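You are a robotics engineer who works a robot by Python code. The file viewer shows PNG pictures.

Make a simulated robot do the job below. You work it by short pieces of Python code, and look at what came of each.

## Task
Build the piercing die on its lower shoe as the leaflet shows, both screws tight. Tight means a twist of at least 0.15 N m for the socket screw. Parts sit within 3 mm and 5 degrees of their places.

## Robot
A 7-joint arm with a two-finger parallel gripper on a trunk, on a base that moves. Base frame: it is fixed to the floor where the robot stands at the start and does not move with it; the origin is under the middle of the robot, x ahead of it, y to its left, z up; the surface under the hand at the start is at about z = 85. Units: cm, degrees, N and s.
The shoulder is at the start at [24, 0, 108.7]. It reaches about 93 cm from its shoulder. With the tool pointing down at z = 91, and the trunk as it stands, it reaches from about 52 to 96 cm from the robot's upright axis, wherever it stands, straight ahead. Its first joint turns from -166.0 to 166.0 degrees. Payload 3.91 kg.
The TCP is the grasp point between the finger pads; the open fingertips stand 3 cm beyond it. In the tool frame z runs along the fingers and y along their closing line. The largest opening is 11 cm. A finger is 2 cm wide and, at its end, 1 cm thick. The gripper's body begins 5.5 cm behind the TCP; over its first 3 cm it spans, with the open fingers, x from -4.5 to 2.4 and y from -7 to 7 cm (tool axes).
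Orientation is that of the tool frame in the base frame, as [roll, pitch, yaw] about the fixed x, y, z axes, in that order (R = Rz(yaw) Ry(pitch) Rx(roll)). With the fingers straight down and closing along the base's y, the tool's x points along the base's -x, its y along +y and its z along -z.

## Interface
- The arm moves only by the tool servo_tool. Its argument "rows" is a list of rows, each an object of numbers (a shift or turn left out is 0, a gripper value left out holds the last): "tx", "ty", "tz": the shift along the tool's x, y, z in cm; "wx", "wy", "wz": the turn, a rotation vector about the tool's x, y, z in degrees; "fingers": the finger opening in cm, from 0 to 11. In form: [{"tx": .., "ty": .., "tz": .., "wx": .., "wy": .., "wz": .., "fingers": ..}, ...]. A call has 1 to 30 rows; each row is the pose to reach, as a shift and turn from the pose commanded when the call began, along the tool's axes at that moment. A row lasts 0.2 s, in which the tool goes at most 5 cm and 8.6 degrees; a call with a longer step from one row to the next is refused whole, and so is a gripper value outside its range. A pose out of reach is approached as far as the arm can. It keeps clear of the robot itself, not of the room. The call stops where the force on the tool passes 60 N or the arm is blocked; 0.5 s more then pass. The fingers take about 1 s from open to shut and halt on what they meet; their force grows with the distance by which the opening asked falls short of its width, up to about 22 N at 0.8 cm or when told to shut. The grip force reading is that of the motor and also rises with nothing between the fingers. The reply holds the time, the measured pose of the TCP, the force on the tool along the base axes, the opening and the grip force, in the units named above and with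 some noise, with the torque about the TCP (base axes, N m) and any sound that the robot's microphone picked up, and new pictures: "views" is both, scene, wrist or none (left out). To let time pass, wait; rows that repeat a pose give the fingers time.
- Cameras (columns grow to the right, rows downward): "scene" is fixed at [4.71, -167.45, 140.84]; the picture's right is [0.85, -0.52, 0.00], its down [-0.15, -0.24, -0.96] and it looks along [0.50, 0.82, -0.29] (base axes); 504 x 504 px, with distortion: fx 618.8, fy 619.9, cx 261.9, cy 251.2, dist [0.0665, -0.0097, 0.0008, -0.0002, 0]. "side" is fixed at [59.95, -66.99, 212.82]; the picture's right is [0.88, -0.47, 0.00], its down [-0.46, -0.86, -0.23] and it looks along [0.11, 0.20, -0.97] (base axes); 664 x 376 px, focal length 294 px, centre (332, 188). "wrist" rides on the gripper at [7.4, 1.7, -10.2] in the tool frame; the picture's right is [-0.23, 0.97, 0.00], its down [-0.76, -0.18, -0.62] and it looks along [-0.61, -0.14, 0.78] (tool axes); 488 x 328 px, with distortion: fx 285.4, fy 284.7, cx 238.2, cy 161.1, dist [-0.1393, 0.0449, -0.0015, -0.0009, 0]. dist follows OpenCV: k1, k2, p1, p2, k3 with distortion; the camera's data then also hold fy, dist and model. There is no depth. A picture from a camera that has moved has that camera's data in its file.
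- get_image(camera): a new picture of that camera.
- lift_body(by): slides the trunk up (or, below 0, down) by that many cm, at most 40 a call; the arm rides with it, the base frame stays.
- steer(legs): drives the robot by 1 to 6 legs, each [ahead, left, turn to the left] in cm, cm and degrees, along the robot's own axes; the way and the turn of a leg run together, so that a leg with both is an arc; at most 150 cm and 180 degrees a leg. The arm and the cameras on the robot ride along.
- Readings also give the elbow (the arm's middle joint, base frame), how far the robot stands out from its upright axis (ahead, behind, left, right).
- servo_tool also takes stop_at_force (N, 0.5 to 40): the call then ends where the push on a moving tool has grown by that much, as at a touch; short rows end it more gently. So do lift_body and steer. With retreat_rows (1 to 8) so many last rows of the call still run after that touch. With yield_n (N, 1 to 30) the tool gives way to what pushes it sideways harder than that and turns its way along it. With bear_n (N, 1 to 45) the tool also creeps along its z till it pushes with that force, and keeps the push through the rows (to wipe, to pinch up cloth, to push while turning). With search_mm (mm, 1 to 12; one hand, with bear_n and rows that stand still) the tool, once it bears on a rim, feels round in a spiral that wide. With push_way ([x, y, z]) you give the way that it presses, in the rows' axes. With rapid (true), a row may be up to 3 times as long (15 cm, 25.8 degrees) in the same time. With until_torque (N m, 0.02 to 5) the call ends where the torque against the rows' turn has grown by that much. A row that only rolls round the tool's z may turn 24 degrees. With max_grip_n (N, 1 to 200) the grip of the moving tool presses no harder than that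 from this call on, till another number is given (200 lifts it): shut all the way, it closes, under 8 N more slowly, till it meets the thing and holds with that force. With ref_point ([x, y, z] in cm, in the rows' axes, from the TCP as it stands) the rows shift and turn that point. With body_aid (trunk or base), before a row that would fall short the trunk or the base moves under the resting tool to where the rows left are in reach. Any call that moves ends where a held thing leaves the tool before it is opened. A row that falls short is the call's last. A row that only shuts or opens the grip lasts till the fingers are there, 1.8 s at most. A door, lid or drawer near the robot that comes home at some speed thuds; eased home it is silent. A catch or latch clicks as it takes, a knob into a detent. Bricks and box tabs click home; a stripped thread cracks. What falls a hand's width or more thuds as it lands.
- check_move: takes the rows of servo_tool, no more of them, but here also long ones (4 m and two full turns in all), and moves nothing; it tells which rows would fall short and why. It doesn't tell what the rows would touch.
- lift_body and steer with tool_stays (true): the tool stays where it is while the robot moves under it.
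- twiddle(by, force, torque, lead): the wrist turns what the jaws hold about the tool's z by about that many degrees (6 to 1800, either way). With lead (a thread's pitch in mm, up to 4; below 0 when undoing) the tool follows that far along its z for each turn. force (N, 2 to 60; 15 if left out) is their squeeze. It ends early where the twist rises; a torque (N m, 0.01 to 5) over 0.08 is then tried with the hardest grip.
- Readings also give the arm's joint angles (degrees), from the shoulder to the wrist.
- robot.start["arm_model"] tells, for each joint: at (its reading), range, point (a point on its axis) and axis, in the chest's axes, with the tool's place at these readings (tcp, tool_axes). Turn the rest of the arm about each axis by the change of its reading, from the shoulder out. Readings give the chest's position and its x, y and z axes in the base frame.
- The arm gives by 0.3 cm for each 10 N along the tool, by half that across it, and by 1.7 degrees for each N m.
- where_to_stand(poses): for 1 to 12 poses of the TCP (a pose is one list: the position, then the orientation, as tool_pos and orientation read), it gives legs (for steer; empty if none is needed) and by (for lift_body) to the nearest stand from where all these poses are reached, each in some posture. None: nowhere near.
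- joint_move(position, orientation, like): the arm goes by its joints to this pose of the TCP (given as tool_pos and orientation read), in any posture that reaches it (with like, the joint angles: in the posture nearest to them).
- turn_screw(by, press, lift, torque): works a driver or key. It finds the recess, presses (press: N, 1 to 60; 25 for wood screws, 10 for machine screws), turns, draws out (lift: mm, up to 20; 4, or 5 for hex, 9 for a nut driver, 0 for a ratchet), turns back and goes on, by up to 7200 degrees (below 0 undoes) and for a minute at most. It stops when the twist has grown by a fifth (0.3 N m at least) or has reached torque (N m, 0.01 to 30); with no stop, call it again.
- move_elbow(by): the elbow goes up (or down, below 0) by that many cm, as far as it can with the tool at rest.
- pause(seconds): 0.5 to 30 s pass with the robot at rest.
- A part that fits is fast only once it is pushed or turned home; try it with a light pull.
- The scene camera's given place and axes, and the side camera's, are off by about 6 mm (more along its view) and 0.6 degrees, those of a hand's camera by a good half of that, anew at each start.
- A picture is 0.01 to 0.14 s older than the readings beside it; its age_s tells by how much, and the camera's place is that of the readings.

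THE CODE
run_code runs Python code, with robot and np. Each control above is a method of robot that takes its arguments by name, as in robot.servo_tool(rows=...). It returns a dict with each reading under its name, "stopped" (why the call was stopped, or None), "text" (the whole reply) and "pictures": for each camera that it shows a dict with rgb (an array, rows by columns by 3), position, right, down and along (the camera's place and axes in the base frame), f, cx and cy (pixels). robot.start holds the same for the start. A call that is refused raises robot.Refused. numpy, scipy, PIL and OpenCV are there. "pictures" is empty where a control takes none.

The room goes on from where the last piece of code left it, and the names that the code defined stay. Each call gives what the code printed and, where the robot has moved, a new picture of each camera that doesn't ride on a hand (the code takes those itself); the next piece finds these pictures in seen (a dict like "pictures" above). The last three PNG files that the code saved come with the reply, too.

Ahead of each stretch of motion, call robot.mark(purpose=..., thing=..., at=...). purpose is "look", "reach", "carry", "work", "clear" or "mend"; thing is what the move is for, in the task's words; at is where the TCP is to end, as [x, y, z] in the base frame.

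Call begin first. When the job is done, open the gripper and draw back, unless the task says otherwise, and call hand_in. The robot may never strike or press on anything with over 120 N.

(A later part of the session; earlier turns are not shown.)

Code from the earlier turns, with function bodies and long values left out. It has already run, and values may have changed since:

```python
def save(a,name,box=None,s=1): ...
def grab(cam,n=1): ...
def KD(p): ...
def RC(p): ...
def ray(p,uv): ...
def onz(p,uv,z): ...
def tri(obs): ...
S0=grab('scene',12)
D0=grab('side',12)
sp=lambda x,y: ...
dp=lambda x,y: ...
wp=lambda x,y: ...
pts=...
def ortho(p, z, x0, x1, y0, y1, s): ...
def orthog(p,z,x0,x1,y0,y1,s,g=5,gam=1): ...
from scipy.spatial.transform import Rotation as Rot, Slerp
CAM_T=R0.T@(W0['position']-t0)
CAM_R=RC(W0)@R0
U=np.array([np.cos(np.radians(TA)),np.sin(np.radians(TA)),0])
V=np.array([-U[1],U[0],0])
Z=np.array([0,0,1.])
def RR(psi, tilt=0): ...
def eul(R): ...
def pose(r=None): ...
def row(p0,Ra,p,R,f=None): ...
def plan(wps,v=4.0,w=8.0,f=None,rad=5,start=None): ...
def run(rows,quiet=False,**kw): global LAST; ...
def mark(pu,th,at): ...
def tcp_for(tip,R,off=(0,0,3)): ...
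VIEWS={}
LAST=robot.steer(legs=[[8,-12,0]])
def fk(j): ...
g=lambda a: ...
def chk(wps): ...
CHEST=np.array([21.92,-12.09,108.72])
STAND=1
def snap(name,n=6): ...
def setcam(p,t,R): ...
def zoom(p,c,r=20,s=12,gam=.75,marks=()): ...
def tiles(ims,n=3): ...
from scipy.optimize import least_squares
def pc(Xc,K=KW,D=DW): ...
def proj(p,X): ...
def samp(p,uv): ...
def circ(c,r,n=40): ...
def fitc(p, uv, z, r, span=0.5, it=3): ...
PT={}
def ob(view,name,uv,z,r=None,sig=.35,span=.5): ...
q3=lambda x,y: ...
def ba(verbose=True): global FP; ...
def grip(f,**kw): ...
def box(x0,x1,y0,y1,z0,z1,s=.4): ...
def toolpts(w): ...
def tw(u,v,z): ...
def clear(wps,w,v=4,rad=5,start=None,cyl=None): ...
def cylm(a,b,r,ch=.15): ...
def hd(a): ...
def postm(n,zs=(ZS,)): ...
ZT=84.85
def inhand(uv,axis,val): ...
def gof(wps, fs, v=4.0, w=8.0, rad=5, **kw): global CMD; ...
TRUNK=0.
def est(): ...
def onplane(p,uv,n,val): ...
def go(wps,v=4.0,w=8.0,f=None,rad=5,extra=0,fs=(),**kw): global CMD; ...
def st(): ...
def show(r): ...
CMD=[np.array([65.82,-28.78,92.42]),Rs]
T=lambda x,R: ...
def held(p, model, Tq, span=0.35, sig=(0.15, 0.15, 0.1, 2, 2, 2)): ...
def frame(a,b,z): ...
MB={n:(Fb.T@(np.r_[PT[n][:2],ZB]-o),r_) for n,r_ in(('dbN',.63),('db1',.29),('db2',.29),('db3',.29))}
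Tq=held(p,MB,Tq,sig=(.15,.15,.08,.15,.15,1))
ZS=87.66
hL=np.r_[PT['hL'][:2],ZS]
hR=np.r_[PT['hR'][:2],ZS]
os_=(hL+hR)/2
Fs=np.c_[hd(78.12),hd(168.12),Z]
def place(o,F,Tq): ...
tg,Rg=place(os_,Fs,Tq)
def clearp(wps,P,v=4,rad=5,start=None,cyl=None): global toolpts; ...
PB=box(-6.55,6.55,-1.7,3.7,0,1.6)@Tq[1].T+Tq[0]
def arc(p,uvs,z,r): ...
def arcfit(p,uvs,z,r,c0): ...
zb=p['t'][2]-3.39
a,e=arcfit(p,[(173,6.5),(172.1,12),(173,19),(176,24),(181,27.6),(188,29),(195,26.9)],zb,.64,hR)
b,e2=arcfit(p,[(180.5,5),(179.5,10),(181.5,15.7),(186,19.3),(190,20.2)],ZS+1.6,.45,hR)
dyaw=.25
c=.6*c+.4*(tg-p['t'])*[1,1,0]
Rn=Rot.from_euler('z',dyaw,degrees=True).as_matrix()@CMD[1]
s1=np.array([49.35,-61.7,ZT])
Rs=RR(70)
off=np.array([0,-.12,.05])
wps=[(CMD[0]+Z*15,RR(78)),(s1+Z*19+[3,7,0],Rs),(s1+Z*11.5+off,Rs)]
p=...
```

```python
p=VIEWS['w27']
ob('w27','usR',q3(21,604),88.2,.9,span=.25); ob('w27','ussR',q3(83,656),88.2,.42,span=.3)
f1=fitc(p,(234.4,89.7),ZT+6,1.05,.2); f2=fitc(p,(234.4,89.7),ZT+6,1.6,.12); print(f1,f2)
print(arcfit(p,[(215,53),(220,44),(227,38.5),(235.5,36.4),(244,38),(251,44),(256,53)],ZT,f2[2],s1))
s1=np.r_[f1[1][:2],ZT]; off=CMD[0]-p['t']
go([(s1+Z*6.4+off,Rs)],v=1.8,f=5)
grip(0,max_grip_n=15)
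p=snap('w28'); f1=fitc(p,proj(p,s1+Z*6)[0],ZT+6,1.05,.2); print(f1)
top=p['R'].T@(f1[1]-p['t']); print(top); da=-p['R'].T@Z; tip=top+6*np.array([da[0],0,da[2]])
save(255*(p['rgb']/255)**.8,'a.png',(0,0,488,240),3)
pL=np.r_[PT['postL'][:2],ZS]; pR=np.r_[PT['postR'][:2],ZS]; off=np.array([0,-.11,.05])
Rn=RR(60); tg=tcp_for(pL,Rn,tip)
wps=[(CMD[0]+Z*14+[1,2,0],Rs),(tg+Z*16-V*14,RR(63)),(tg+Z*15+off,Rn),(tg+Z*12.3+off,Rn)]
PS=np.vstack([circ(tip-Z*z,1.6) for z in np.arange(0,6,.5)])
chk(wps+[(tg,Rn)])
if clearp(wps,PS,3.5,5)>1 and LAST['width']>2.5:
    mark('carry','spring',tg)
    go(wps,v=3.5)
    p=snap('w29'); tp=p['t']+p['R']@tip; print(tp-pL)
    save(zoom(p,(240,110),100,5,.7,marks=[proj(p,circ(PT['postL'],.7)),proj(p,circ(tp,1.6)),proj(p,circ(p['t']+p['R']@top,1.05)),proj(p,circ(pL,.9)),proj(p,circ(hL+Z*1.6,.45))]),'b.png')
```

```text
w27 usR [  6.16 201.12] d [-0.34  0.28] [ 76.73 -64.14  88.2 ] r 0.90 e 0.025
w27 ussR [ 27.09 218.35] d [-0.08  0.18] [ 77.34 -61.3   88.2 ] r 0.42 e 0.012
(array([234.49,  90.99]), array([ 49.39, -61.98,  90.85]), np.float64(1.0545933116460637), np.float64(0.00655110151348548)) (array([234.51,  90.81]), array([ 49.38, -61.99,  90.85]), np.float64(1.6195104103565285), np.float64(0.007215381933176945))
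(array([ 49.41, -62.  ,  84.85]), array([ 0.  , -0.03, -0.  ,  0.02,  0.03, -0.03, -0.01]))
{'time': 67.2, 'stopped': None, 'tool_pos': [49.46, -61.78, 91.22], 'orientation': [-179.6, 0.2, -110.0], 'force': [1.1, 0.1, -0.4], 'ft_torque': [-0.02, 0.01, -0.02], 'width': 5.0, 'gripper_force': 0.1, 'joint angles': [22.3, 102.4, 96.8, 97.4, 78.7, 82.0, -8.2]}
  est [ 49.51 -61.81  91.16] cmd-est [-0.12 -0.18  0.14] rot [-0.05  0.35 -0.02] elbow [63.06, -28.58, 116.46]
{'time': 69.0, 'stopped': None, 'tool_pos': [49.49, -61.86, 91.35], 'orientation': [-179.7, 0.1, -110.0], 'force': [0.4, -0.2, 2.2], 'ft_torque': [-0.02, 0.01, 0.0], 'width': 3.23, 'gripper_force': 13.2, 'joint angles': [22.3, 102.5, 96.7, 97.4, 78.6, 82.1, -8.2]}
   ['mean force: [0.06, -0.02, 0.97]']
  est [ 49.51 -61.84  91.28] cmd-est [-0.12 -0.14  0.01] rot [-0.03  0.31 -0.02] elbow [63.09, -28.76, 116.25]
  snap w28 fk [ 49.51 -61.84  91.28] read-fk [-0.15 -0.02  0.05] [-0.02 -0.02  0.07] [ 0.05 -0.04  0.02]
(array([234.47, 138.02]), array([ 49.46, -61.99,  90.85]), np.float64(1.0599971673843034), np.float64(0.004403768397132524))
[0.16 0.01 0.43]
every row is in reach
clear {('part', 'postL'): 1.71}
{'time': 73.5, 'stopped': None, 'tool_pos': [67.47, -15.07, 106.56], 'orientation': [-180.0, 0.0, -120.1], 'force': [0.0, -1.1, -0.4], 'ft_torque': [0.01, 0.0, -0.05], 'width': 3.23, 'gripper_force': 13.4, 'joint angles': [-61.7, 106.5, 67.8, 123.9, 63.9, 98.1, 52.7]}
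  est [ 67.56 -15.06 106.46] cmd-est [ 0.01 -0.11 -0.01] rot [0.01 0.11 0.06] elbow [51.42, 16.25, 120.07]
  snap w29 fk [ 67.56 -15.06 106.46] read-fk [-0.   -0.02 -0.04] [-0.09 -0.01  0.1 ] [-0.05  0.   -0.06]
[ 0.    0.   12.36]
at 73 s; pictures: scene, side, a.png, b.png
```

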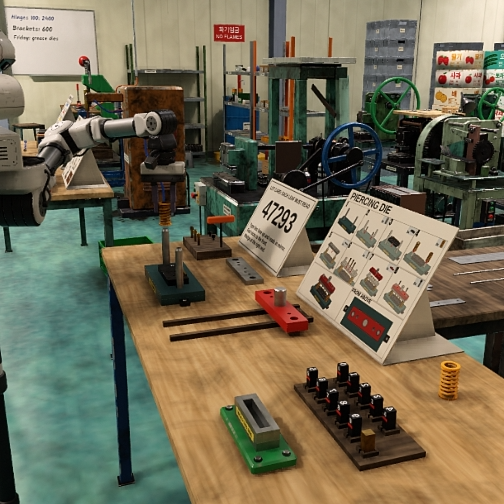

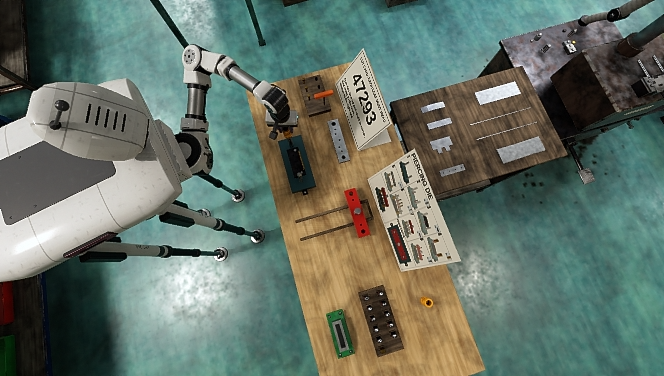

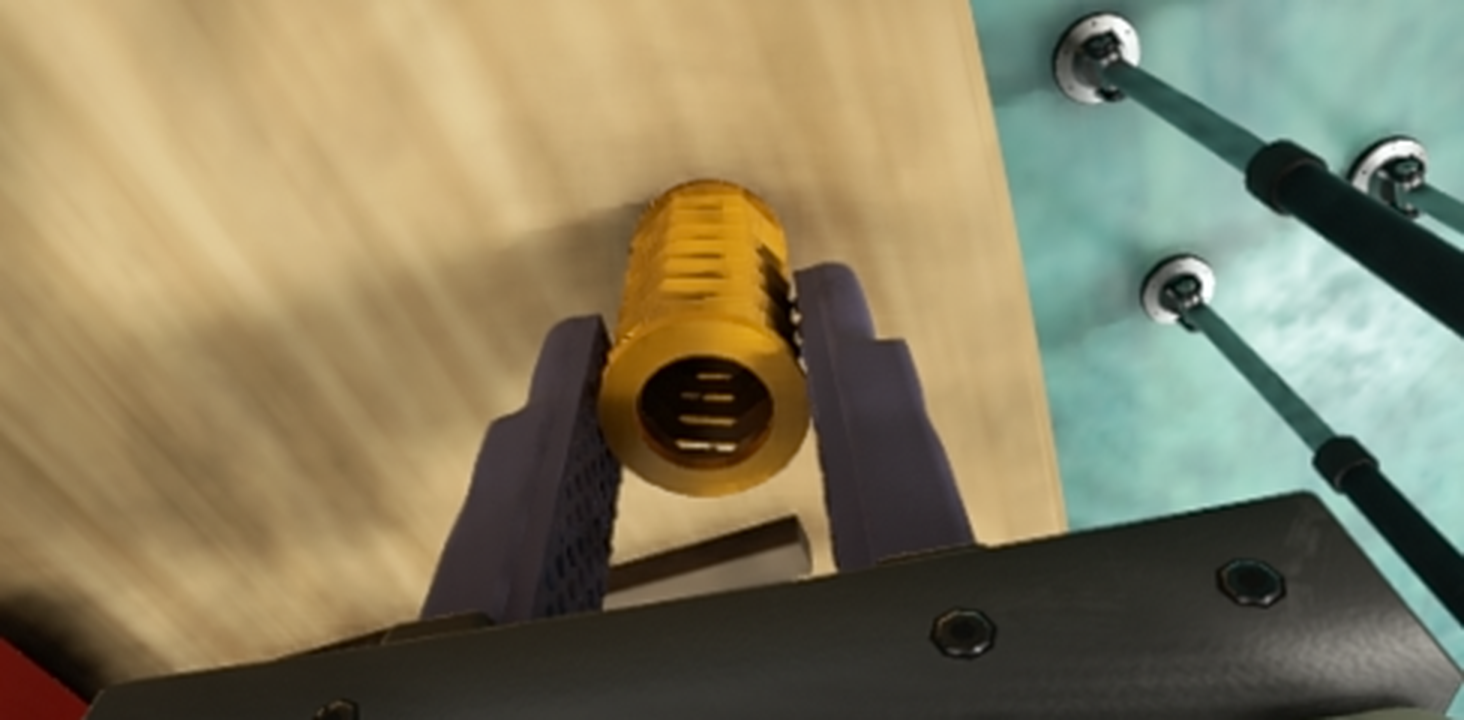

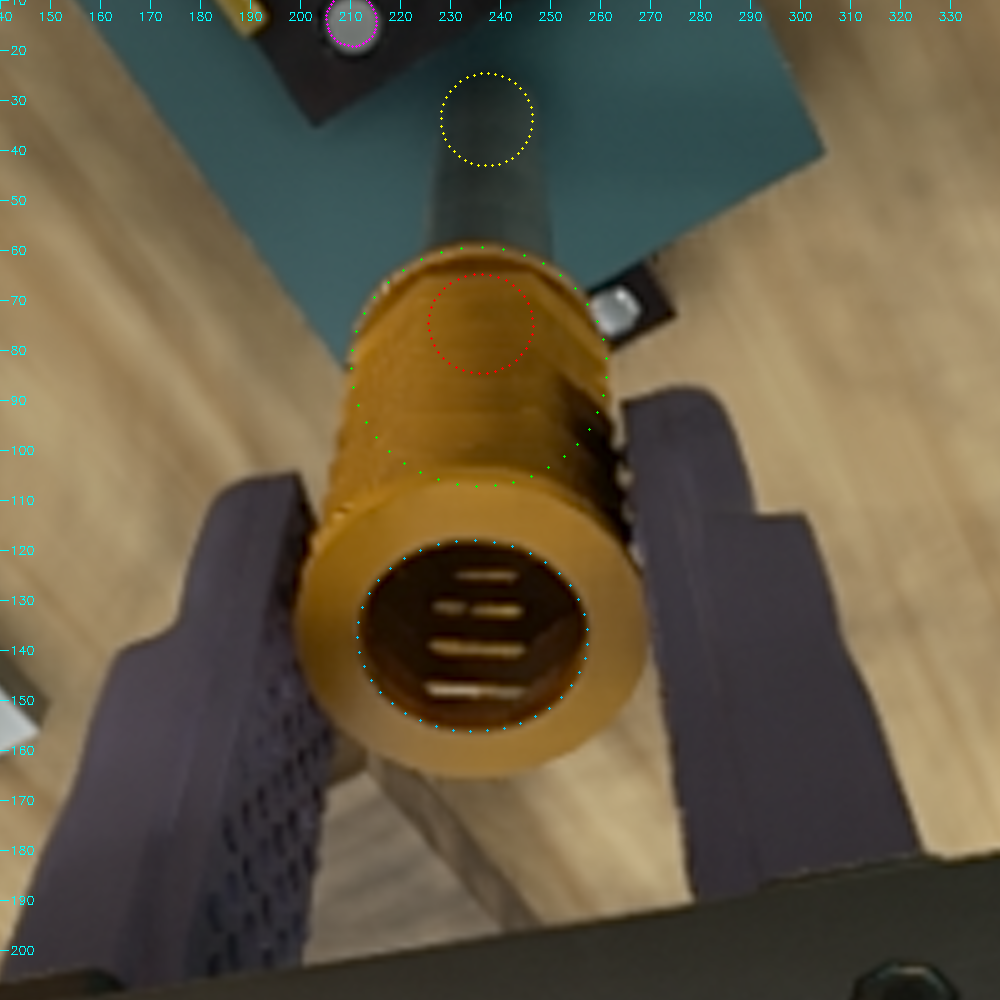

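```python
c=-.05*Rn[:,0]
go([(CMD[0]+c-Z*1,Rn),(CMD[0]+c-Z*12.6,Rn)],v=.5,rad=.2,stop_at_force=6)
p=snap('w30'); tp=p['t']+p['R']@tip; print(tp-pL)
save(255*(p['rgb']/255)**.7,'a.png',(0,0,488,240),3)
```

```text
{'time': 79.6, 'stopped': "stopped in row 27: the force on the tool changed by as much as was asked; the commanded pose now lies on the row's line, as far along as the tool got", 'tool_pos': [67.52, -14.99, 94.12], 'orientation': [-179.9, 0.0, -120.1], 'force': [0.4, 0.0, 0.5], 'ft_torque': [0.03, 0.0, -0.01], 'width': 3.23, 'gripper_force': 13.5, 'joint angles': [-61.8, 98.6, 83.6, 131.1, 79.4, 89.0, 50.4]}
  est [ 67.58 -15.01  94.1 ] cmd-est [ 0.01 -0.12  0.  ] rot [0.08 0.1  0.1 ] elbow [51.71, 17.6, 114.78]
  snap w30 fk [ 67.58 -15.01  94.1 ] read-fk [0.06 0.07 0.03] [-0.06  0.02  0.02] [-0.02 -0.    0.07]
[0.02 0.04 0.01]
at 80 s; pictures: scene, side, a.png
```

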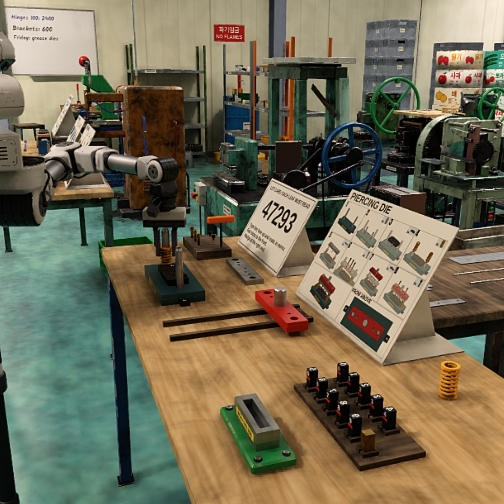

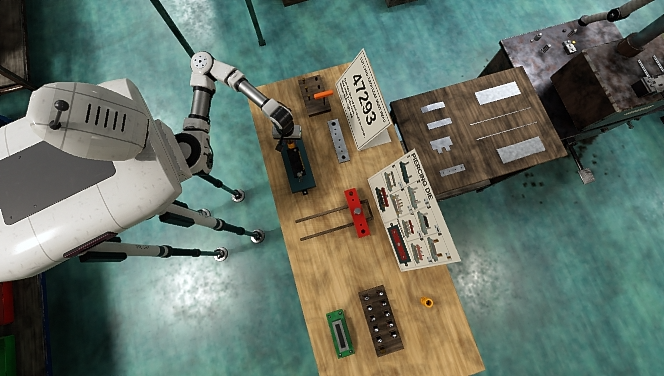

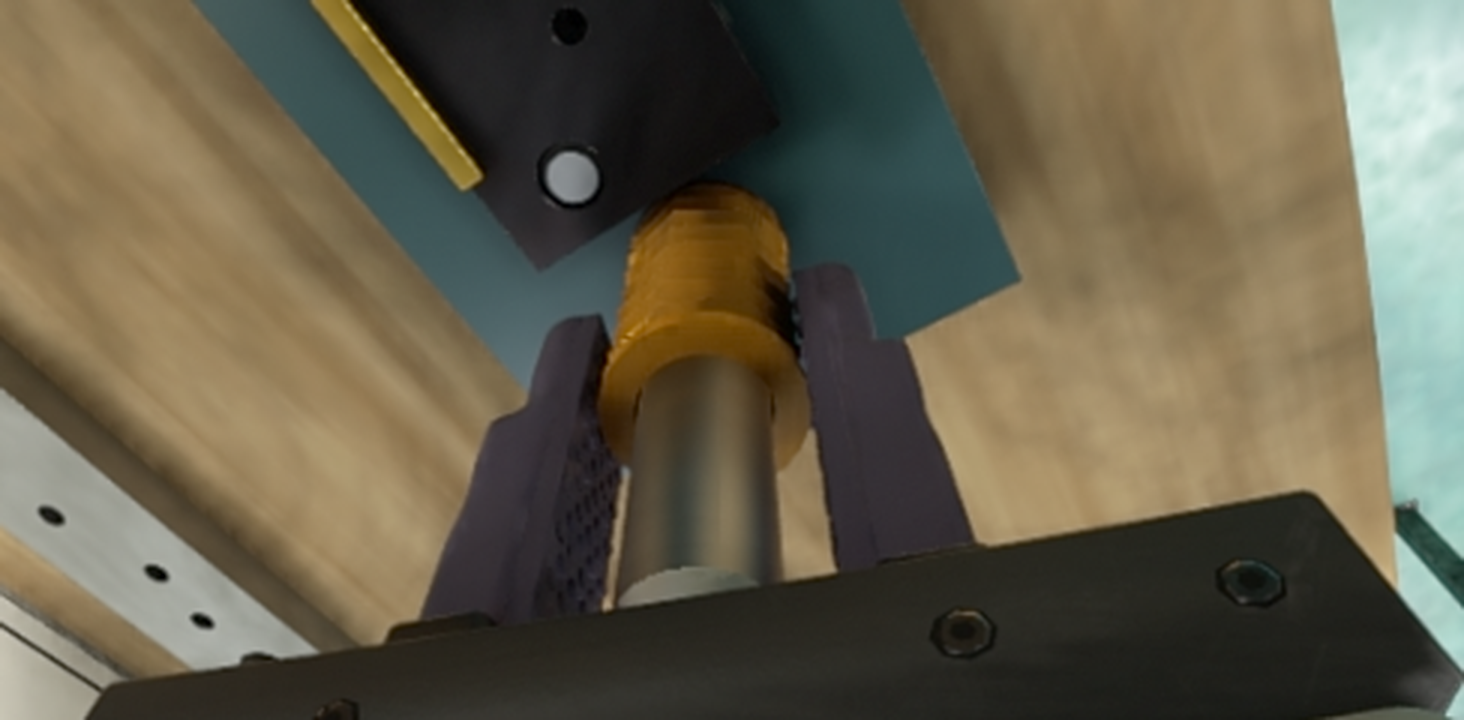

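```python
def recal(P,pairs):
    X=np.array([a for a,b in pairs]); uv=np.array([b for a,b in pairs]); K,D=KD(P); R0_=RC(P)
    f=lambda x:np.r_[((pc((X-P['position']-x[:3])@(Rot.from_rotvec(x[3:],degrees=True).as_matrix()@R0_).T,K,D)-uv)/.3).ravel(),x[:3]/.7,x[3:]/.6]
    s=least_squares(f,np.zeros(6)); print(s.x,np.abs(s.fun[:-6]).max()*.3); R=Rot.from_rotvec(s.x[3:],degrees=True).as_matrix()@R0_
    return dict(position=P['position']+s.x[:3],right=R[0],down=R[1],along=R[2])
ba(['usR','usL','ussR','ussL','shank'])
kn=dict(holeL=PT['hL'],postL=PT['postL'],postR=PT['postR'],shoeFR=PT['sFR'],shoeBL=PT['sBL'],shoeBR=PT['sBR'],plL=PT['plL'],plR=PT['plR'],usL=PT['usL'],usR=PT['usR'],spr1=s1+Z*6)
CS=recal(S0,[(X,pts[k]['s']) for k,X in kn.items()]); CD=recal(D0,[(X,pts[k]['d']) for k,X in kn.items()])
S0.update(CS); D0.update(CD)
def scene(n=8): return dict(grab('scene',n),**CS)
def side(n=8): return dict(grab('side',n),**CD)
s2=tri([(S0,np.array([450.2,364.8])),(D0,np.array([429.5,302.5]))]); print(s2,fitc(S0,(450.2,364.8),ZT+6,1.05,.3),fitc(D0,(429.5,302.5),ZT+6,1.05,.3))
X=tri([(S0,np.array([290+1010/6,180+292/6])),(D0,np.array([460,261]))])[0]; print('leaflet corner',X@U,X@V,X[2])
mark('clear','spring',CMD[0]+Z*12)
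grip(5.5)
go([(CMD[0]+Z*12,Rn)],v=3.5,fs=[(.7,7)])
mark('reach','spring',[85,-100,91.3])
LAST=robot.steer(legs=[[-8,-62,0]]); print(LAST['text'])
```

```text
he [-0.22  0.18 -0.23  0.01  0.11  0.17] sd [0.04 0.02 0.06 0.08 0.07 0.05] fing [-0.04  0.06 -0.    0.03] stands [ 0.03 -0.02  0.   -0.03  0.02 -0.  ]
rms 0.15443493121805194 fing res [ 0.03  0.07  0.04 -0.14 -0.06  0.06  0.03 -0.69  0.01 -0.12  0.14  0.48 -0.22  0.1   0.14 -0.16 -0.12  0.38  0.29  0.03]
w18 [ 0.02  0.   -0.   -0.01 -0.   -0.01]
w23 [-0.03 -0.01 -0.01  0.    0.01 -0.02]
w27 [-0.    0.01 -0.    0.    0.    0.01]
usR [ 76.56 -64.13  88.27] uv 88.22 -46.81 sd [0.1  0.09 0.1 ]
ussR [ 77.19 -61.29  88.26] uv 88.24 -43.91 sd [0.09 0.09 0.1 ]
shank [ 78.12 -55.66  92.38] uv 87.99 -38.20 sd [0.24 0.19 0.3 ]
usL [ 80.07 -47.45  88.32] uv 88.18 -29.76 sd [0.19 0.09 0.24]
ussL [ 79.62 -50.32  88.12] uv 88.34 -32.66 sd [0.16 0.09 0.15]
[ 0.11 -0.32 -0.23 -0.22  0.14  0.48] 1.0715677404697317
[-0.08  0.14  0.82  0.19 -0.27 -0.34] 0.46596866476289733
(array([  85.  , -100.83,   91.  ]), [array([ 1.9, -0.4]), array([-0.9, -0.2])]) (array([450.32, 364.78]), array([  84.86, -100.58,   90.85]), np.float64(1.0565651753939074), np.float64(0.01924144418331164)) (array([428.26, 302.44]), array([  84.87, -100.85,   90.85]), np.float64(1.0482527174098508), np.float64(0.025984210086816728))
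leaflet corner 113.57942187513787 -66.9708429496119 111.30813499259405
{'time': 80.5, 'stopped': None, 'tool_pos': [67.57, -15.01, 94.26], 'orientation': [-179.9, 0.0, -120.1], 'force': [0.5, -0.9, -0.5], 'ft_torque': [0.04, 0.02, 0.02], 'width': 5.54, 'gripper_force': 0.0, 'joint angles': [-61.8, 98.6, 83.6, 131.0, 79.4, 89.0, 50.5]}
   ['mean force: [-0.72, 0.08, -0.02]']
  est [ 67.64 -15.01  94.17] cmd-est [-0.04 -0.12 -0.06] rot [0.09 0.11 0.1 ] elbow [51.77, 17.42, 114.62]
{'time': 81.9, 'stopped': None, 'tool_pos': [67.5, -15.04, 106.12], 'orientation': [179.9, 0.0, -120.0], 'force': [-0.5, 0.3, 0.2], 'ft_torque': [0.01, 0.01, 0.02], 'width': 7.05, 'gripper_force': 0.0, 'joint angles': [-61.6, 106.3, 68.2, 124.1, 64.1, 98.0, 52.6]}
  est [ 67.55 -15.06 106.09] cmd-est [ 0.04 -0.06  0.02] rot [-0.06 -0.06  0.05] elbow [51.07, 16.22, 119.91]
time: 87.3
tool_pos: [59.81, -76.97, 106.12]
orientation: [179.9, 0.0, -119.6]
force: [0.1, 1.1, 0.8]
ft_torque: [0.01, -0.04, -0.01]
width: 7.05
gripper_force: 0.1
joint angles: [-61.6, 106.3, 68.2, 124.1, 64.1, 98.0, 52.5]
elbow: [43.19, -45.68, 120.06]
trunk travel left (down, up): [-60.3, 8.0]
robot x, y, heading: [0.37, -74.36, 0.4]
stands out: [65.7, 34.0, 35.0, 34.0]
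chest position: [14.07, -74.37, 108.66]
chest axes: [[1.0, 0.0071, 0.0001], [-0.0071, 1.0, -0.0001], [-0.0001, 0.0001, 1.0]]
at 87 s; pictures: scene, side
```

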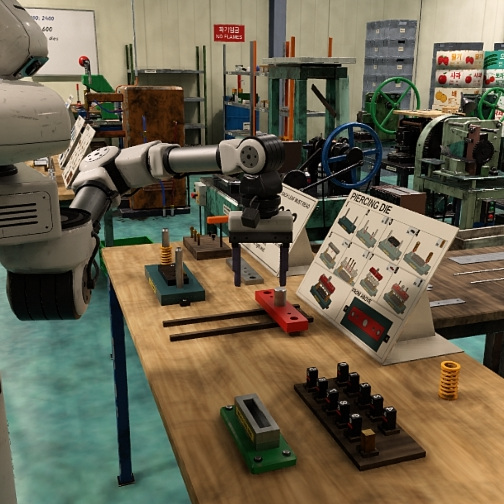

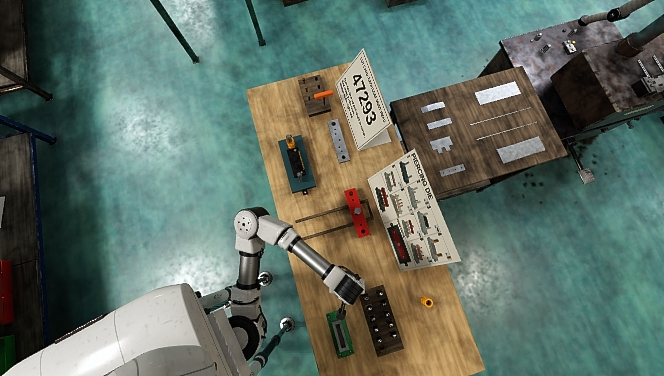

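```python
CHR=np.eye(3); HIST=[]
def est():
    a,Ra=fk(LAST['joint angles']); t,R=pose()
    tr=LAST['trunk travel left (down, up)']; dz=((8.1-tr[1])+(-60.2-tr[0]))/2
    if abs(dz-TRUNK)>.35: print('TRUNK MOVED',dz); return t,R
    return .6*(CHR@a+CHEST+Z*TRUNK)+.4*(t+[.05,0,0]),Rot.from_matrix([CHR@Ra,R]).mean([.65,.35]).as_matrix()
def newstand():
    global CHR,CHEST,STAND,CMD
    x,y,h=LAST['robot x, y, heading']; ca=np.array(LAST['chest axes']); h=np.degrees(ca[0,1]); CHR=Rot.from_euler('z',h,degrees=True).as_matrix()
    a,_=fk(LAST['joint angles']); q=grab('wrist'); Rt=RC(q).T@CAM_R
    cs=np.array([np.array([x,y,108.72])+CHR@[13.95,0,0],LAST['chest position'],np.array(LAST['tool_pos'])+[.05,0,0]-CHR@a,q['position']-Rt@CAM_T+[.05,0,0]-CHR@a]); print(cs)
    CHEST=np.r_[cs.mean(0)[:2],108.72]; STAND+=1; t,R=est(); CMD=[t+[0,-.1,.03],R]
newstand()
s2=np.array([84.87,-100.7,ZT]); Rs=RR(60); off=np.array([0,-.12,.05])
wps=[(s2+Z*17+[-2,1,0],Rs),(s2+Z*11.5+off,Rs)]
chk(wps+[(s2+Z*6.4,Rs)])
go(wps,v=3.5)
p=snap('w31')
save(255*(p['rgb']/255)**.8,'b.png',(0,0,488,240),3)
save(zoom(p,(240,75),55,9,.8,marks=[proj(p,circ(s2+Z*6,1.6)),proj(p,circ(s2,1.6))]),'a.png')
```

```text
[[ 14.32 -74.26 108.72]
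 [ 14.07 -74.37 108.66]
 [ 14.21 -74.31 108.78]
 [ 14.23 -74.33 108.85]]
every row is in reach
{'time': 90.3, 'stopped': None, 'tool_pos': [84.94, -100.64, 96.24], 'orientation': [179.9, 0.0, -120.1], 'force': [0.1, -0.8, -0.7], 'ft_torque': [-0.01, 0.0, 0.04], 'width': 7.05, 'gripper_force': 0.2, 'joint angles': [-4.7, 99.6, 93.2, 56.7, 80.1, 92.6, 68.6]}
  est [  84.96 -100.61   96.25] cmd-est [-0.09 -0.21  0.15] rot [ 0.04 -0.09  0.13] elbow [59.83, -74.64, 114.61]
  snap w31 fk [  84.96 -100.61   96.25] read-fk [-0.1  -0.05 -0.  ] [-0.02 -0.03 -0.01] [-0.05  0.01  0.24]
at 90 s; pictures: scene, side, b.png, a.png
```

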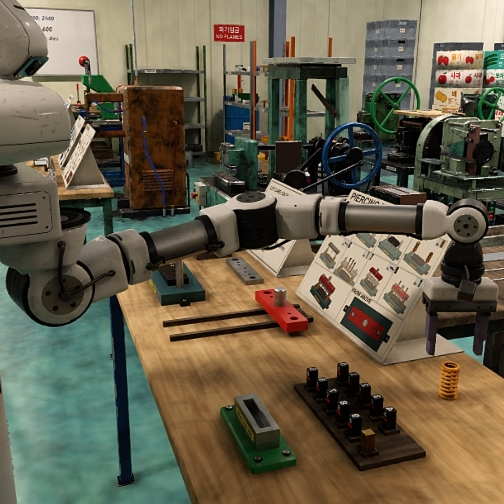

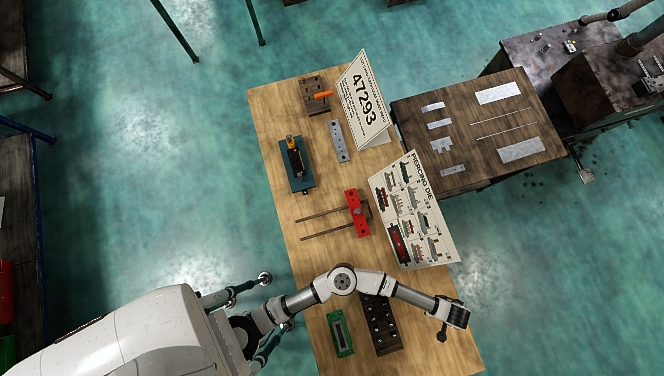

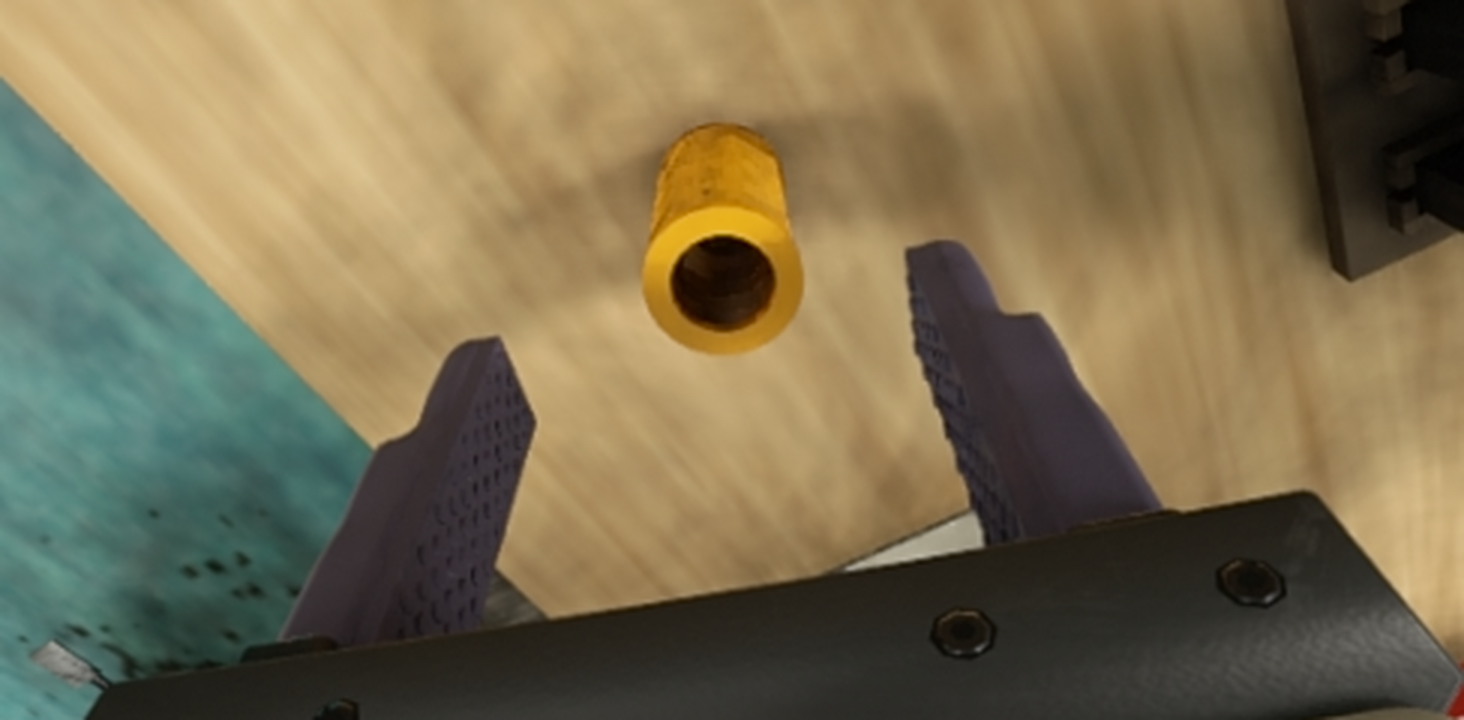

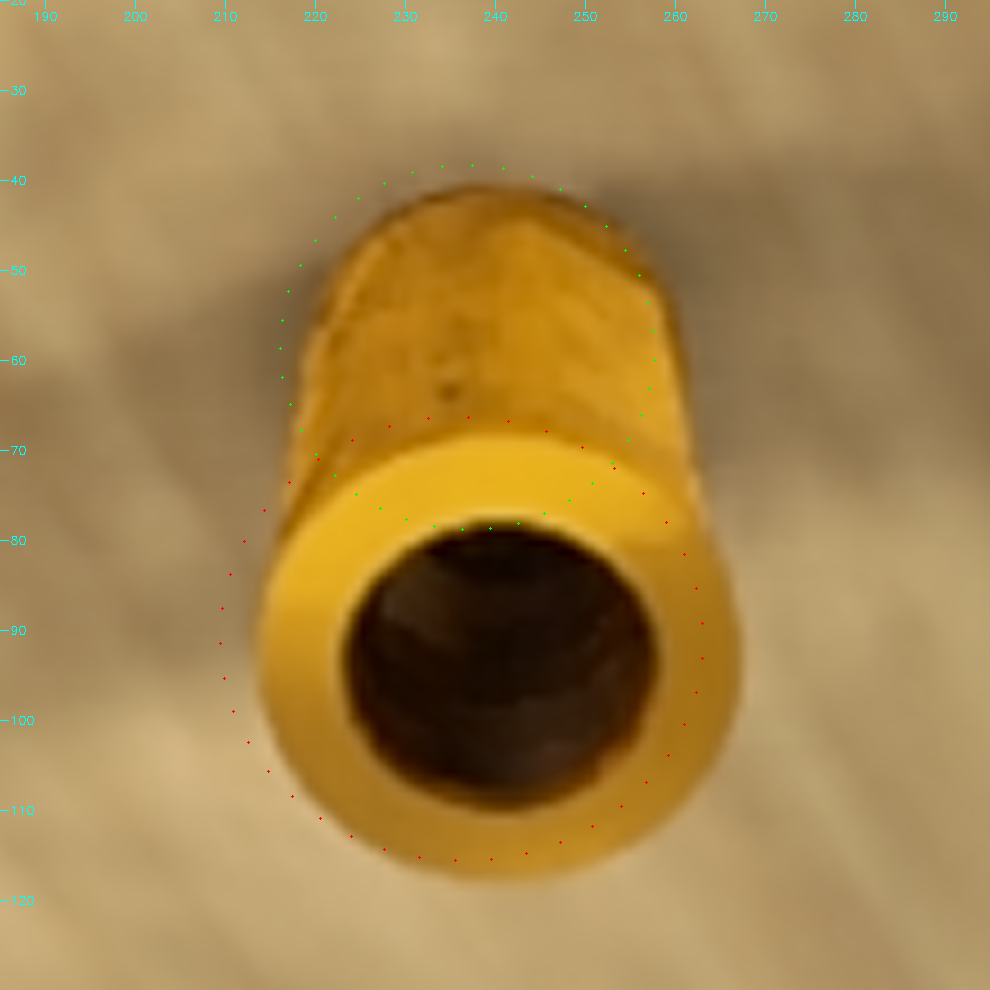

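```python
p=VIEWS['w31']
f1=fitc(p,(240.6,94.5),ZT+6,1.05,.2); print(f1)
s2=np.r_[f1[1][:2],ZT]; off=CMD[0]-p['t']
go([(s2+Z*6.4+off,Rs)],v=1.8,f=5)
grip(0)
p=snap('w32'); f1=fitc(p,proj(p,s2+Z*6)[0],ZT+6,1.05,.2); print(f1)
top=p['R'].T@(f1[1]-p['t']); print(top); da=-p['R'].T@Z; tip=top+6*np.array([da[0],0,da[2]])
Rn=RR(60); tg=tcp_for(pR,Rn,tip); mv=np.array([7.8,62.2,0])
assert LAST['width']>2.5
mark('carry','spring',tg)
wps=[(CMD[0]+Z*10,Rs),(tg+Z*13.5-mv,Rn)]; chk(wps)
go(wps,v=3.5)
l=CHR.T@mv
LAST=robot.steer(legs=[[float(l[0]),float(l[1]),0]]); show(LAST); print(LAST['robot x, y, heading']); newstand()
p=snap('w33'); tp=p['t']+p['R']@tip; print(tp-pR)
save(zoom(p,(240,110),110,5,.7,marks=[proj(p,circ(PT['postR'],.6)),proj(p,circ(tp,1.6)),proj(p,circ(p['t']+p['R']@top,1.05)),proj(p,circ(pR,.8)),proj(p,np.array([PT['sFR'],PT['sBR'],PT['boltR'],PT['sBL']]))]),'a.png')
save(255*(p['rgb']/255)**.7,'b.png',(0,0,488,240),3)
```

```text
(array([240.54,  94.54]), array([  84.79, -100.41,   90.85]), np.float64(1.0584044096426781), np.float64(0.006322130318274555))
{'time': 91.4, 'stopped': None, 'tool_pos': [84.75, -100.64, 91.34], 'orientation': [179.9, -0.1, -120.0], 'force': [-0.7, -0.7, -0.3], 'ft_torque': [-0.01, 0.01, 0.01], 'width': 5.02, 'gripper_force': 0.0, 'joint angles': [-5.7, 96.0, 95.2, 59.2, 82.1, 88.7, 67.3]}
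  est [  84.78 -100.53   91.3 ] cmd-est [-0.08 -0.09  0.09] rot [ 0.01 -0.12  0.01] elbow [59.96, -74.08, 112.08]
{'time': 93.3, 'stopped': None, 'tool_pos': [84.75, -100.66, 91.37], 'orientation': [-179.9, 0.0, -120.1], 'force': [-1.0, -0.2, 0.7], 'ft_torque': [-0.02, 0.0, -0.01], 'width': 3.21, 'gripper_force': 12.9, 'joint angles': [-5.7, 96.0, 95.2, 59.3, 82.1, 88.7, 67.3]}
   ['mean force: [0.06, -0.12, -0.05]']
  est [  84.75 -100.56   91.31] cmd-est [-0.05 -0.06  0.09] rot [ 0.01 -0.05  0.11] elbow [60.04, -73.95, 112.24]
  snap w32 fk [  84.75 -100.56   91.31] read-fk [ 0.01 -0.09  0.11] [ 0.   -0.1   0.06] [0.03 0.03 0.13]
(array([235.97, 143.05]), array([  84.82, -100.43,   90.85]), np.float64(1.0580316733876678), np.float64(0.006011077826411748))
[-0.15  0.    0.46]
every row is in reach
{'time': 96.3, 'stopped': None, 'tool_pos': [56.05, -94.16, 107.8], 'orientation': [180.0, 0.0, -120.0], 'force': [0.0, -0.6, -1.5], 'ft_torque': [0.02, 0.01, -0.01], 'width': 3.21, 'gripper_force': 13.3, 'joint angles': [-34.3, 112.6, 70.5, 119.6, 60.7, 94.4, 30.0]}
  est [ 56.1  -94.12 107.72] cmd-est [-0.01 -0.04 -0.1 ] rot [ 0.05 -0.07 -0.  ] elbow [52.82, -58.26, 123.77]
{'time': 101.5, 'stopped': None, 'tool_pos': [63.87, -33.76, 107.69], 'orientation': [179.9, -0.1, -119.8], 'force': [-0.6, -0.2, -0.6], 'ft_torque': [0.02, -0.02, 0.01], 'width': 3.21, 'gripper_force': 12.9, 'joint angles': [-34.2, 112.6, 70.5, 119.5, 60.7, 94.4, 30.0]}
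[8.09, -14.17, 0.7]
[[ 22.04 -14.03 108.72]
 [ 21.94 -14.12 108.75]
 [ 21.96 -14.03 108.71]
 [ 22.03 -14.   108.82]]
  snap w33 fk [ 63.94 -33.77 107.69] read-fk [0.   0.04 0.1 ] [-0.07  0.01 -0.  ] [ 0.09 -0.04 -0.04]
[ 0.03 -1.82 13.57]
at 102 s; pictures: scene, side, a.png, b.png
```

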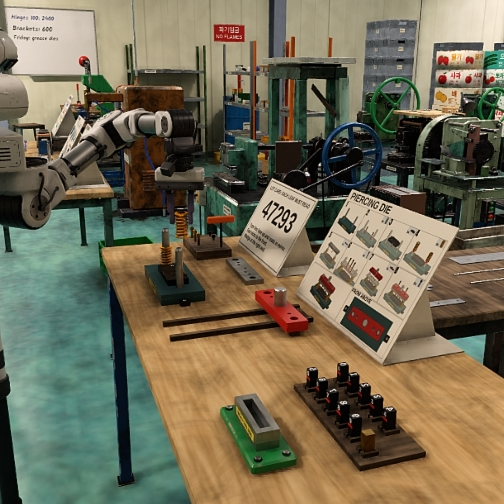

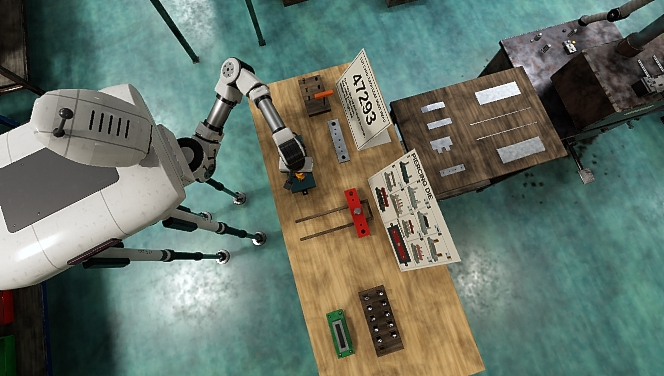

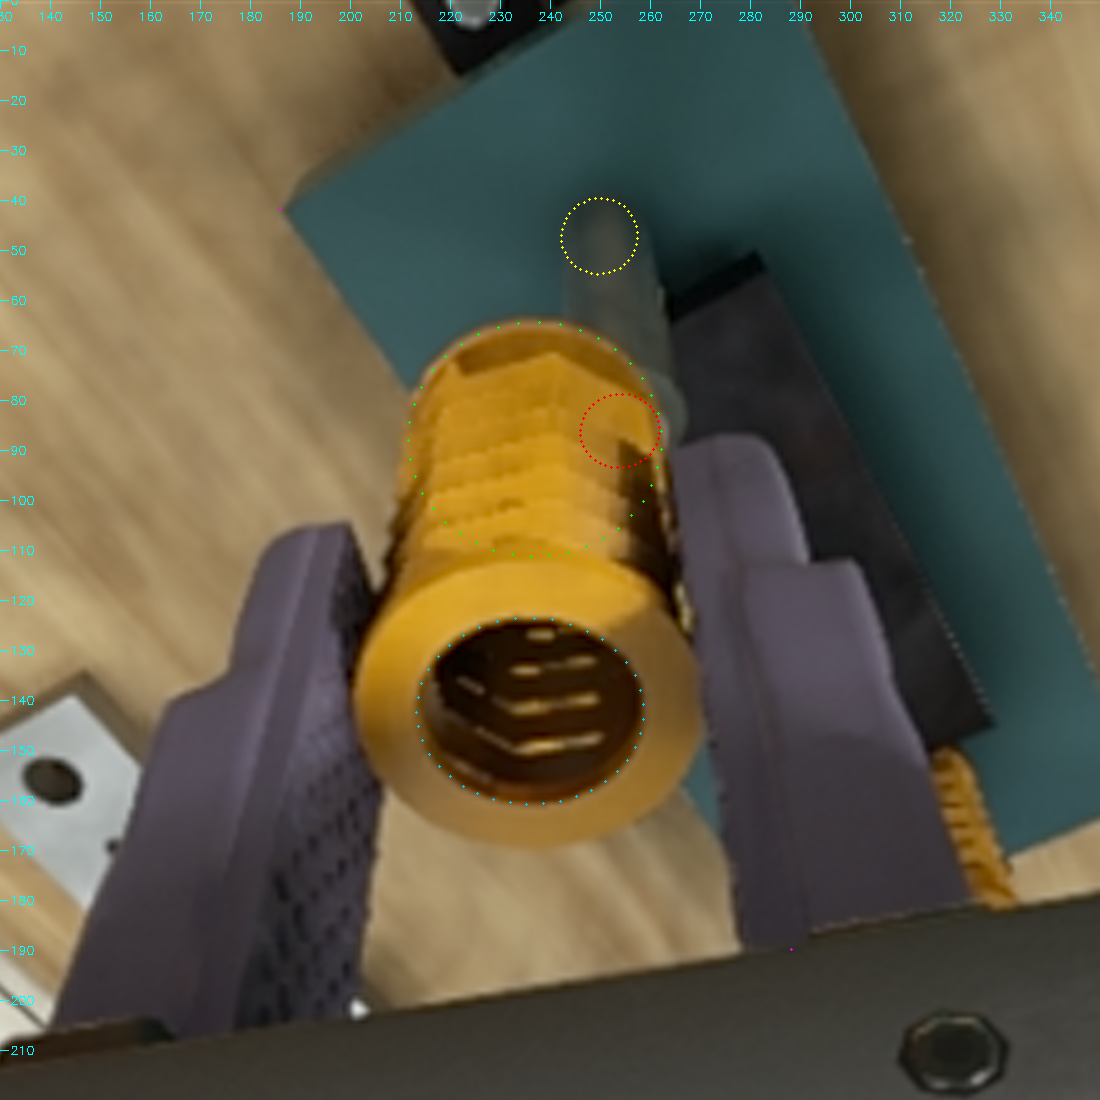

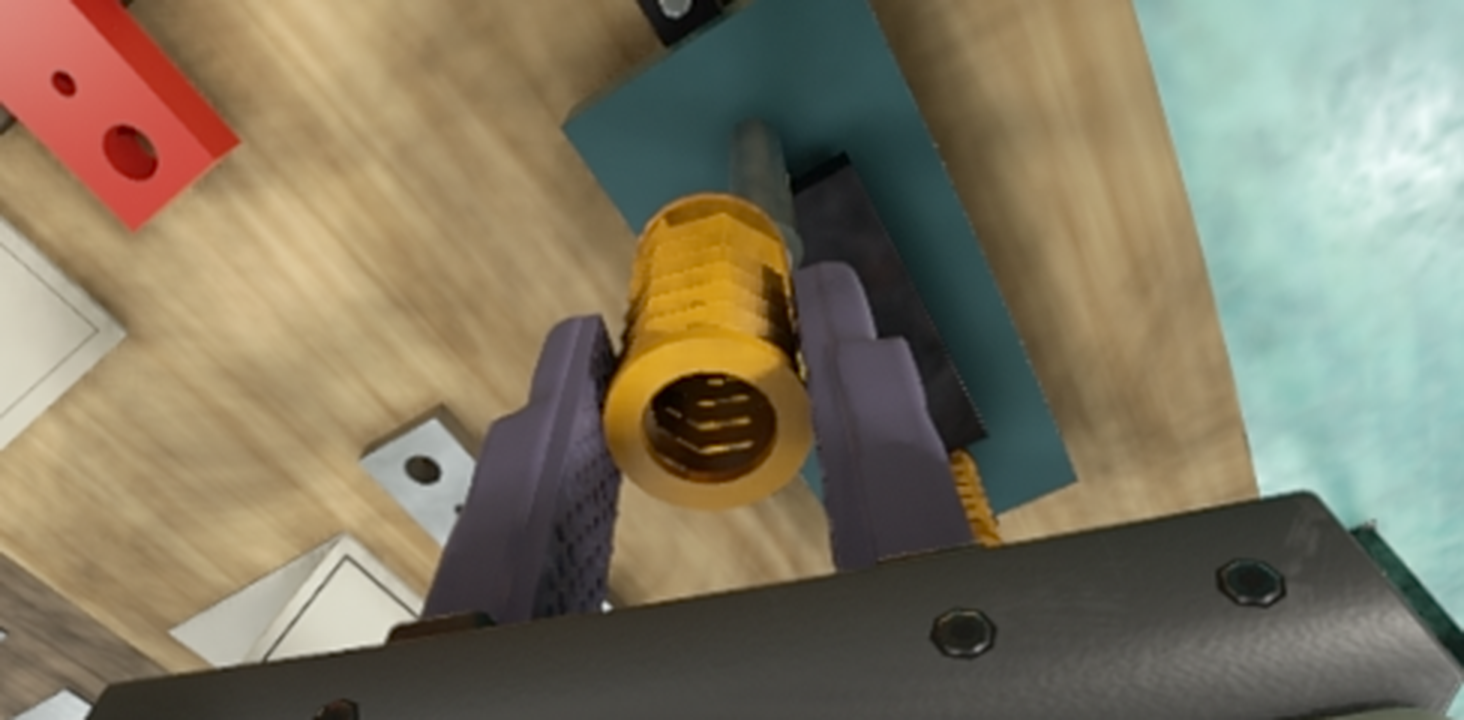

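```python
ob('w33','sBR',(187,42.2),ZS); ob('w33','sFL',q3(1078,481),ZS); ob('w33','plR',q3(423,469),86.25,.88,span=.3); ob('w33','usL',q3(131,152),88.27,1.0,span=.2); ob('w33','ussL',q3(64,83),88.27,.42,span=.3); ob('w33','usBL',q3(135,232),88.27)
ob('w30','sFL',q3(1022,280),ZS)
for n,uv in(('pl2',q3(51,516)),('pl1',q3(156,573)),('plsL',q3(203,621))): ob('w30',n,uv,86.25,.37,span=.35)
for n,uv in(('pl3',q3(33,487)),('pl2',q3(78,572)),('pl1',q3(164,637))): ob('w25',n,uv,86.25,.37,span=.35)
ob('w29','sFL',(305,40.6),ZS); ob('w29','boltL',(263,72),86.3)
ba(['plL','plR','plsL','plsR','pl1','pl2','pl3','postL','postR','usL','usR','ussL','ussR','sFL','sFR','sBL','sBR','hL','hR'])
p=VIEWS['w33']; pR=np.r_[PT['postR'][:2],ZS]; pL=np.r_[PT['postL'][:2],ZS]
off=CMD[0]-p['t']; Rn=CMD[1]; tg=tcp_for(pR,p['R'],tip)
go([(tg+off+Z*11.2,Rn)],v=1.8)
c=(pR-est()[0]-est()[1]@tip)*[1,1,0]; print(c)
go([(CMD[0]+c-Z*.6,Rn),(CMD[0]+c-Z*11.5,Rn)],v=.5,rad=.2,stop_at_force=6)
p=snap('w34'); tp=p['t']+p['R']@tip; print(tp-pR)
save(255*(p['rgb']/255)**.7,'a.png',(0,0,488,240),3)
```

```text
w33 plR [140.54 156.29] d [0.04 0.46] [ 85.69 -30.77  86.25] r 0.89 e 0.009
w33 usL [42.98 50.63] d [-0.18  0.46] [ 80.06 -47.39  88.27] r 1.01 e 0.006
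w33 ussL [20.81 27.53] d [-0.03  0.37] [ 79.47 -50.23  88.27] r 0.42 e 0.007
w30 pl2 [ 16.74 171.51] d [0.24 0.01] [ 88.12 -22.68  86.25] r 0.40 e 0.008
w30 pl1 [ 51.69 190.63] d [0.19 0.13] [ 87.91 -19.24  86.25] r 0.40 e 0.004
w30 plsL [ 66.99 206.6 ] d [-0.18  0.1 ] [ 88.92 -17.15  86.25] r 0.41 e 0.008
w25 pl3 [ 10.69 161.7 ] d [ 0.19 -0.13] [ 86.51 -25.67  86.25] r 0.41 e 0.009
w25 pl2 [ 25.75 190.26] d [0.25 0.09] [ 88.27 -22.62  86.25] r 0.40 e 0.011
w25 pl1 [ 54.47 212.01] d [0.3  0.18] [ 88.04 -19.16  86.25] r 0.39 e 0.008
he [-0.21  0.18 -0.22  0.01  0.1   0.17] sd [0.04 0.02 0.06 0.07 0.07 0.05] fing [-0.04  0.06  0.01  0.04] stands [ 0.02  0.    0.01 -0.04  0.03 -0.    0.02 -0.03 -0.  ]
rms 0.15601534865520403 fing res [ 0.03  0.07  0.04 -0.13 -0.07  0.06  0.02 -0.68  0.01 -0.12  0.14  0.49 -0.21  0.1   0.14 -0.16 -0.12  0.39  0.3   0.03]
w29 [ 0.01 -0.01  0.   -0.01 -0.01 -0.  ]
w30 [ 0.01 -0.    0.02 -0.01 -0.03  0.02]
w33 [ 0.   -0.01 -0.01  0.    0.01 -0.  ]
hL [ 67.72 -18.42  87.66] uv 70.07 -3.93 sd [0.06 0.07 0.07]
hR [ 65.53 -28.97  87.66] uv 70.12 -14.71 sd [0.07 0.07 0.07]
plL [ 89.67 -14.26  86.12] uv 90.68 4.69 sd [0.32 0.09 0.4 ]
plR [ 85.66 -30.84  86.23] uv 90.20 -12.36 sd [0.07 0.07 0.08]
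plsR [ 86.36 -28.02  86.22] uv 90.30 -9.45 sd [0.07 0.08 0.08]
pl3 [ 86.39 -25.68  86.23] uv 89.85 -7.16 sd [0.07 0.07 0.08]
pl2 [ 88.13 -22.65  86.24] uv 90.92 -3.84 sd [0.08 0.07 0.08]
pl1 [ 87.9  -19.2   86.26] uv 89.97 -0.51 sd [0.08 0.07 0.08]
plsL [ 88.88 -17.11  86.26] uv 90.49 1.74 sd [0.16 0.07 0.15]
usR [ 76.55 -64.12  88.25] uv 88.21 -46.80 sd [0.09 0.08 0.09]
ussR [ 77.17 -61.28  88.23] uv 88.23 -43.90 sd [0.08 0.08 0.09]
postL [ 67.46 -15.17  98.43] uv 69.14 -0.82 sd [0.14 0.08 0.27]
sFR [ 57.74 -34.52  87.59] uv 63.65 -21.77 sd [0.07 0.07 0.08]
sFL [ 62.87 -10.12  87.52] uv 63.60 3.17 sd [0.07 0.09 0.14]
sBL [ 73.53 -12.37  87.62] uv 74.49 3.19 sd [0.07 0.08 0.08]
postR [ 63.95 -31.81  97.79] uv 69.17 -17.82 sd [0.13 0.07 0.28]
sBR [ 68.41 -36.8   87.6 ] uv 74.57 -21.77 sd [0.07 0.07 0.12]
usL [ 80.07 -47.43  88.26] uv 88.18 -29.75 sd [0.16 0.08 0.21]
ussL [ 79.55 -50.3   88.15] uv 88.27 -32.66 sd [0.12 0.08 0.13]
{'time': 102.6, 'stopped': None, 'tool_pos': [63.94, -31.94, 105.34], 'orientation': [179.9, -0.1, -119.8], 'force': [0.8, -0.3, -1.0], 'ft_torque': [-0.03, 0.02, -0.02], 'width': 3.21, 'gripper_force': 13.0, 'joint angles': [-37.5, 110.4, 71.8, 123.4, 63.0, 93.0, 30.6]}
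  est [ 63.9  -31.89 105.31] cmd-est [-0.03 -0.11  0.05] rot [-0.08  0.02  0.07] elbow [60.34, 3.87, 122.18]
[-0.01 -0.05 -0.  ]
{'time': 108.3, 'stopped': "stopped in row 25: the force on the tool changed by as much as was asked; the commanded pose now lies on the row's line, as far along as the tool got", 'tool_pos': [63.89, -32.07, 94.22], 'orientation': [-180.0, -0.1, -119.8], 'force': [-0.6, 0.5, 0.6], 'ft_torque': [-0.03, -0.04, 0.02], 'width': 3.21, 'gripper_force': 13.0, 'joint angles': [-36.1, 103.9, 86.3, 129.5, 76.9, 83.9, 27.3]}
  est [ 63.91 -32.02  94.16] cmd-est [-0.05 -0.03  0.  ] rot [-0.    0.09  0.02] elbow [61.96, 3.93, 117.61]
  snap w34 fk [ 63.91 -32.02  94.16] read-fk [ 0.05 -0.02 -0.07] [-0.02 -0.05  0.06] [0.03 0.02 0.  ]
[ 0.02 -0.08  0.04]
at 108 s; pictures: scene, side, a.png
```

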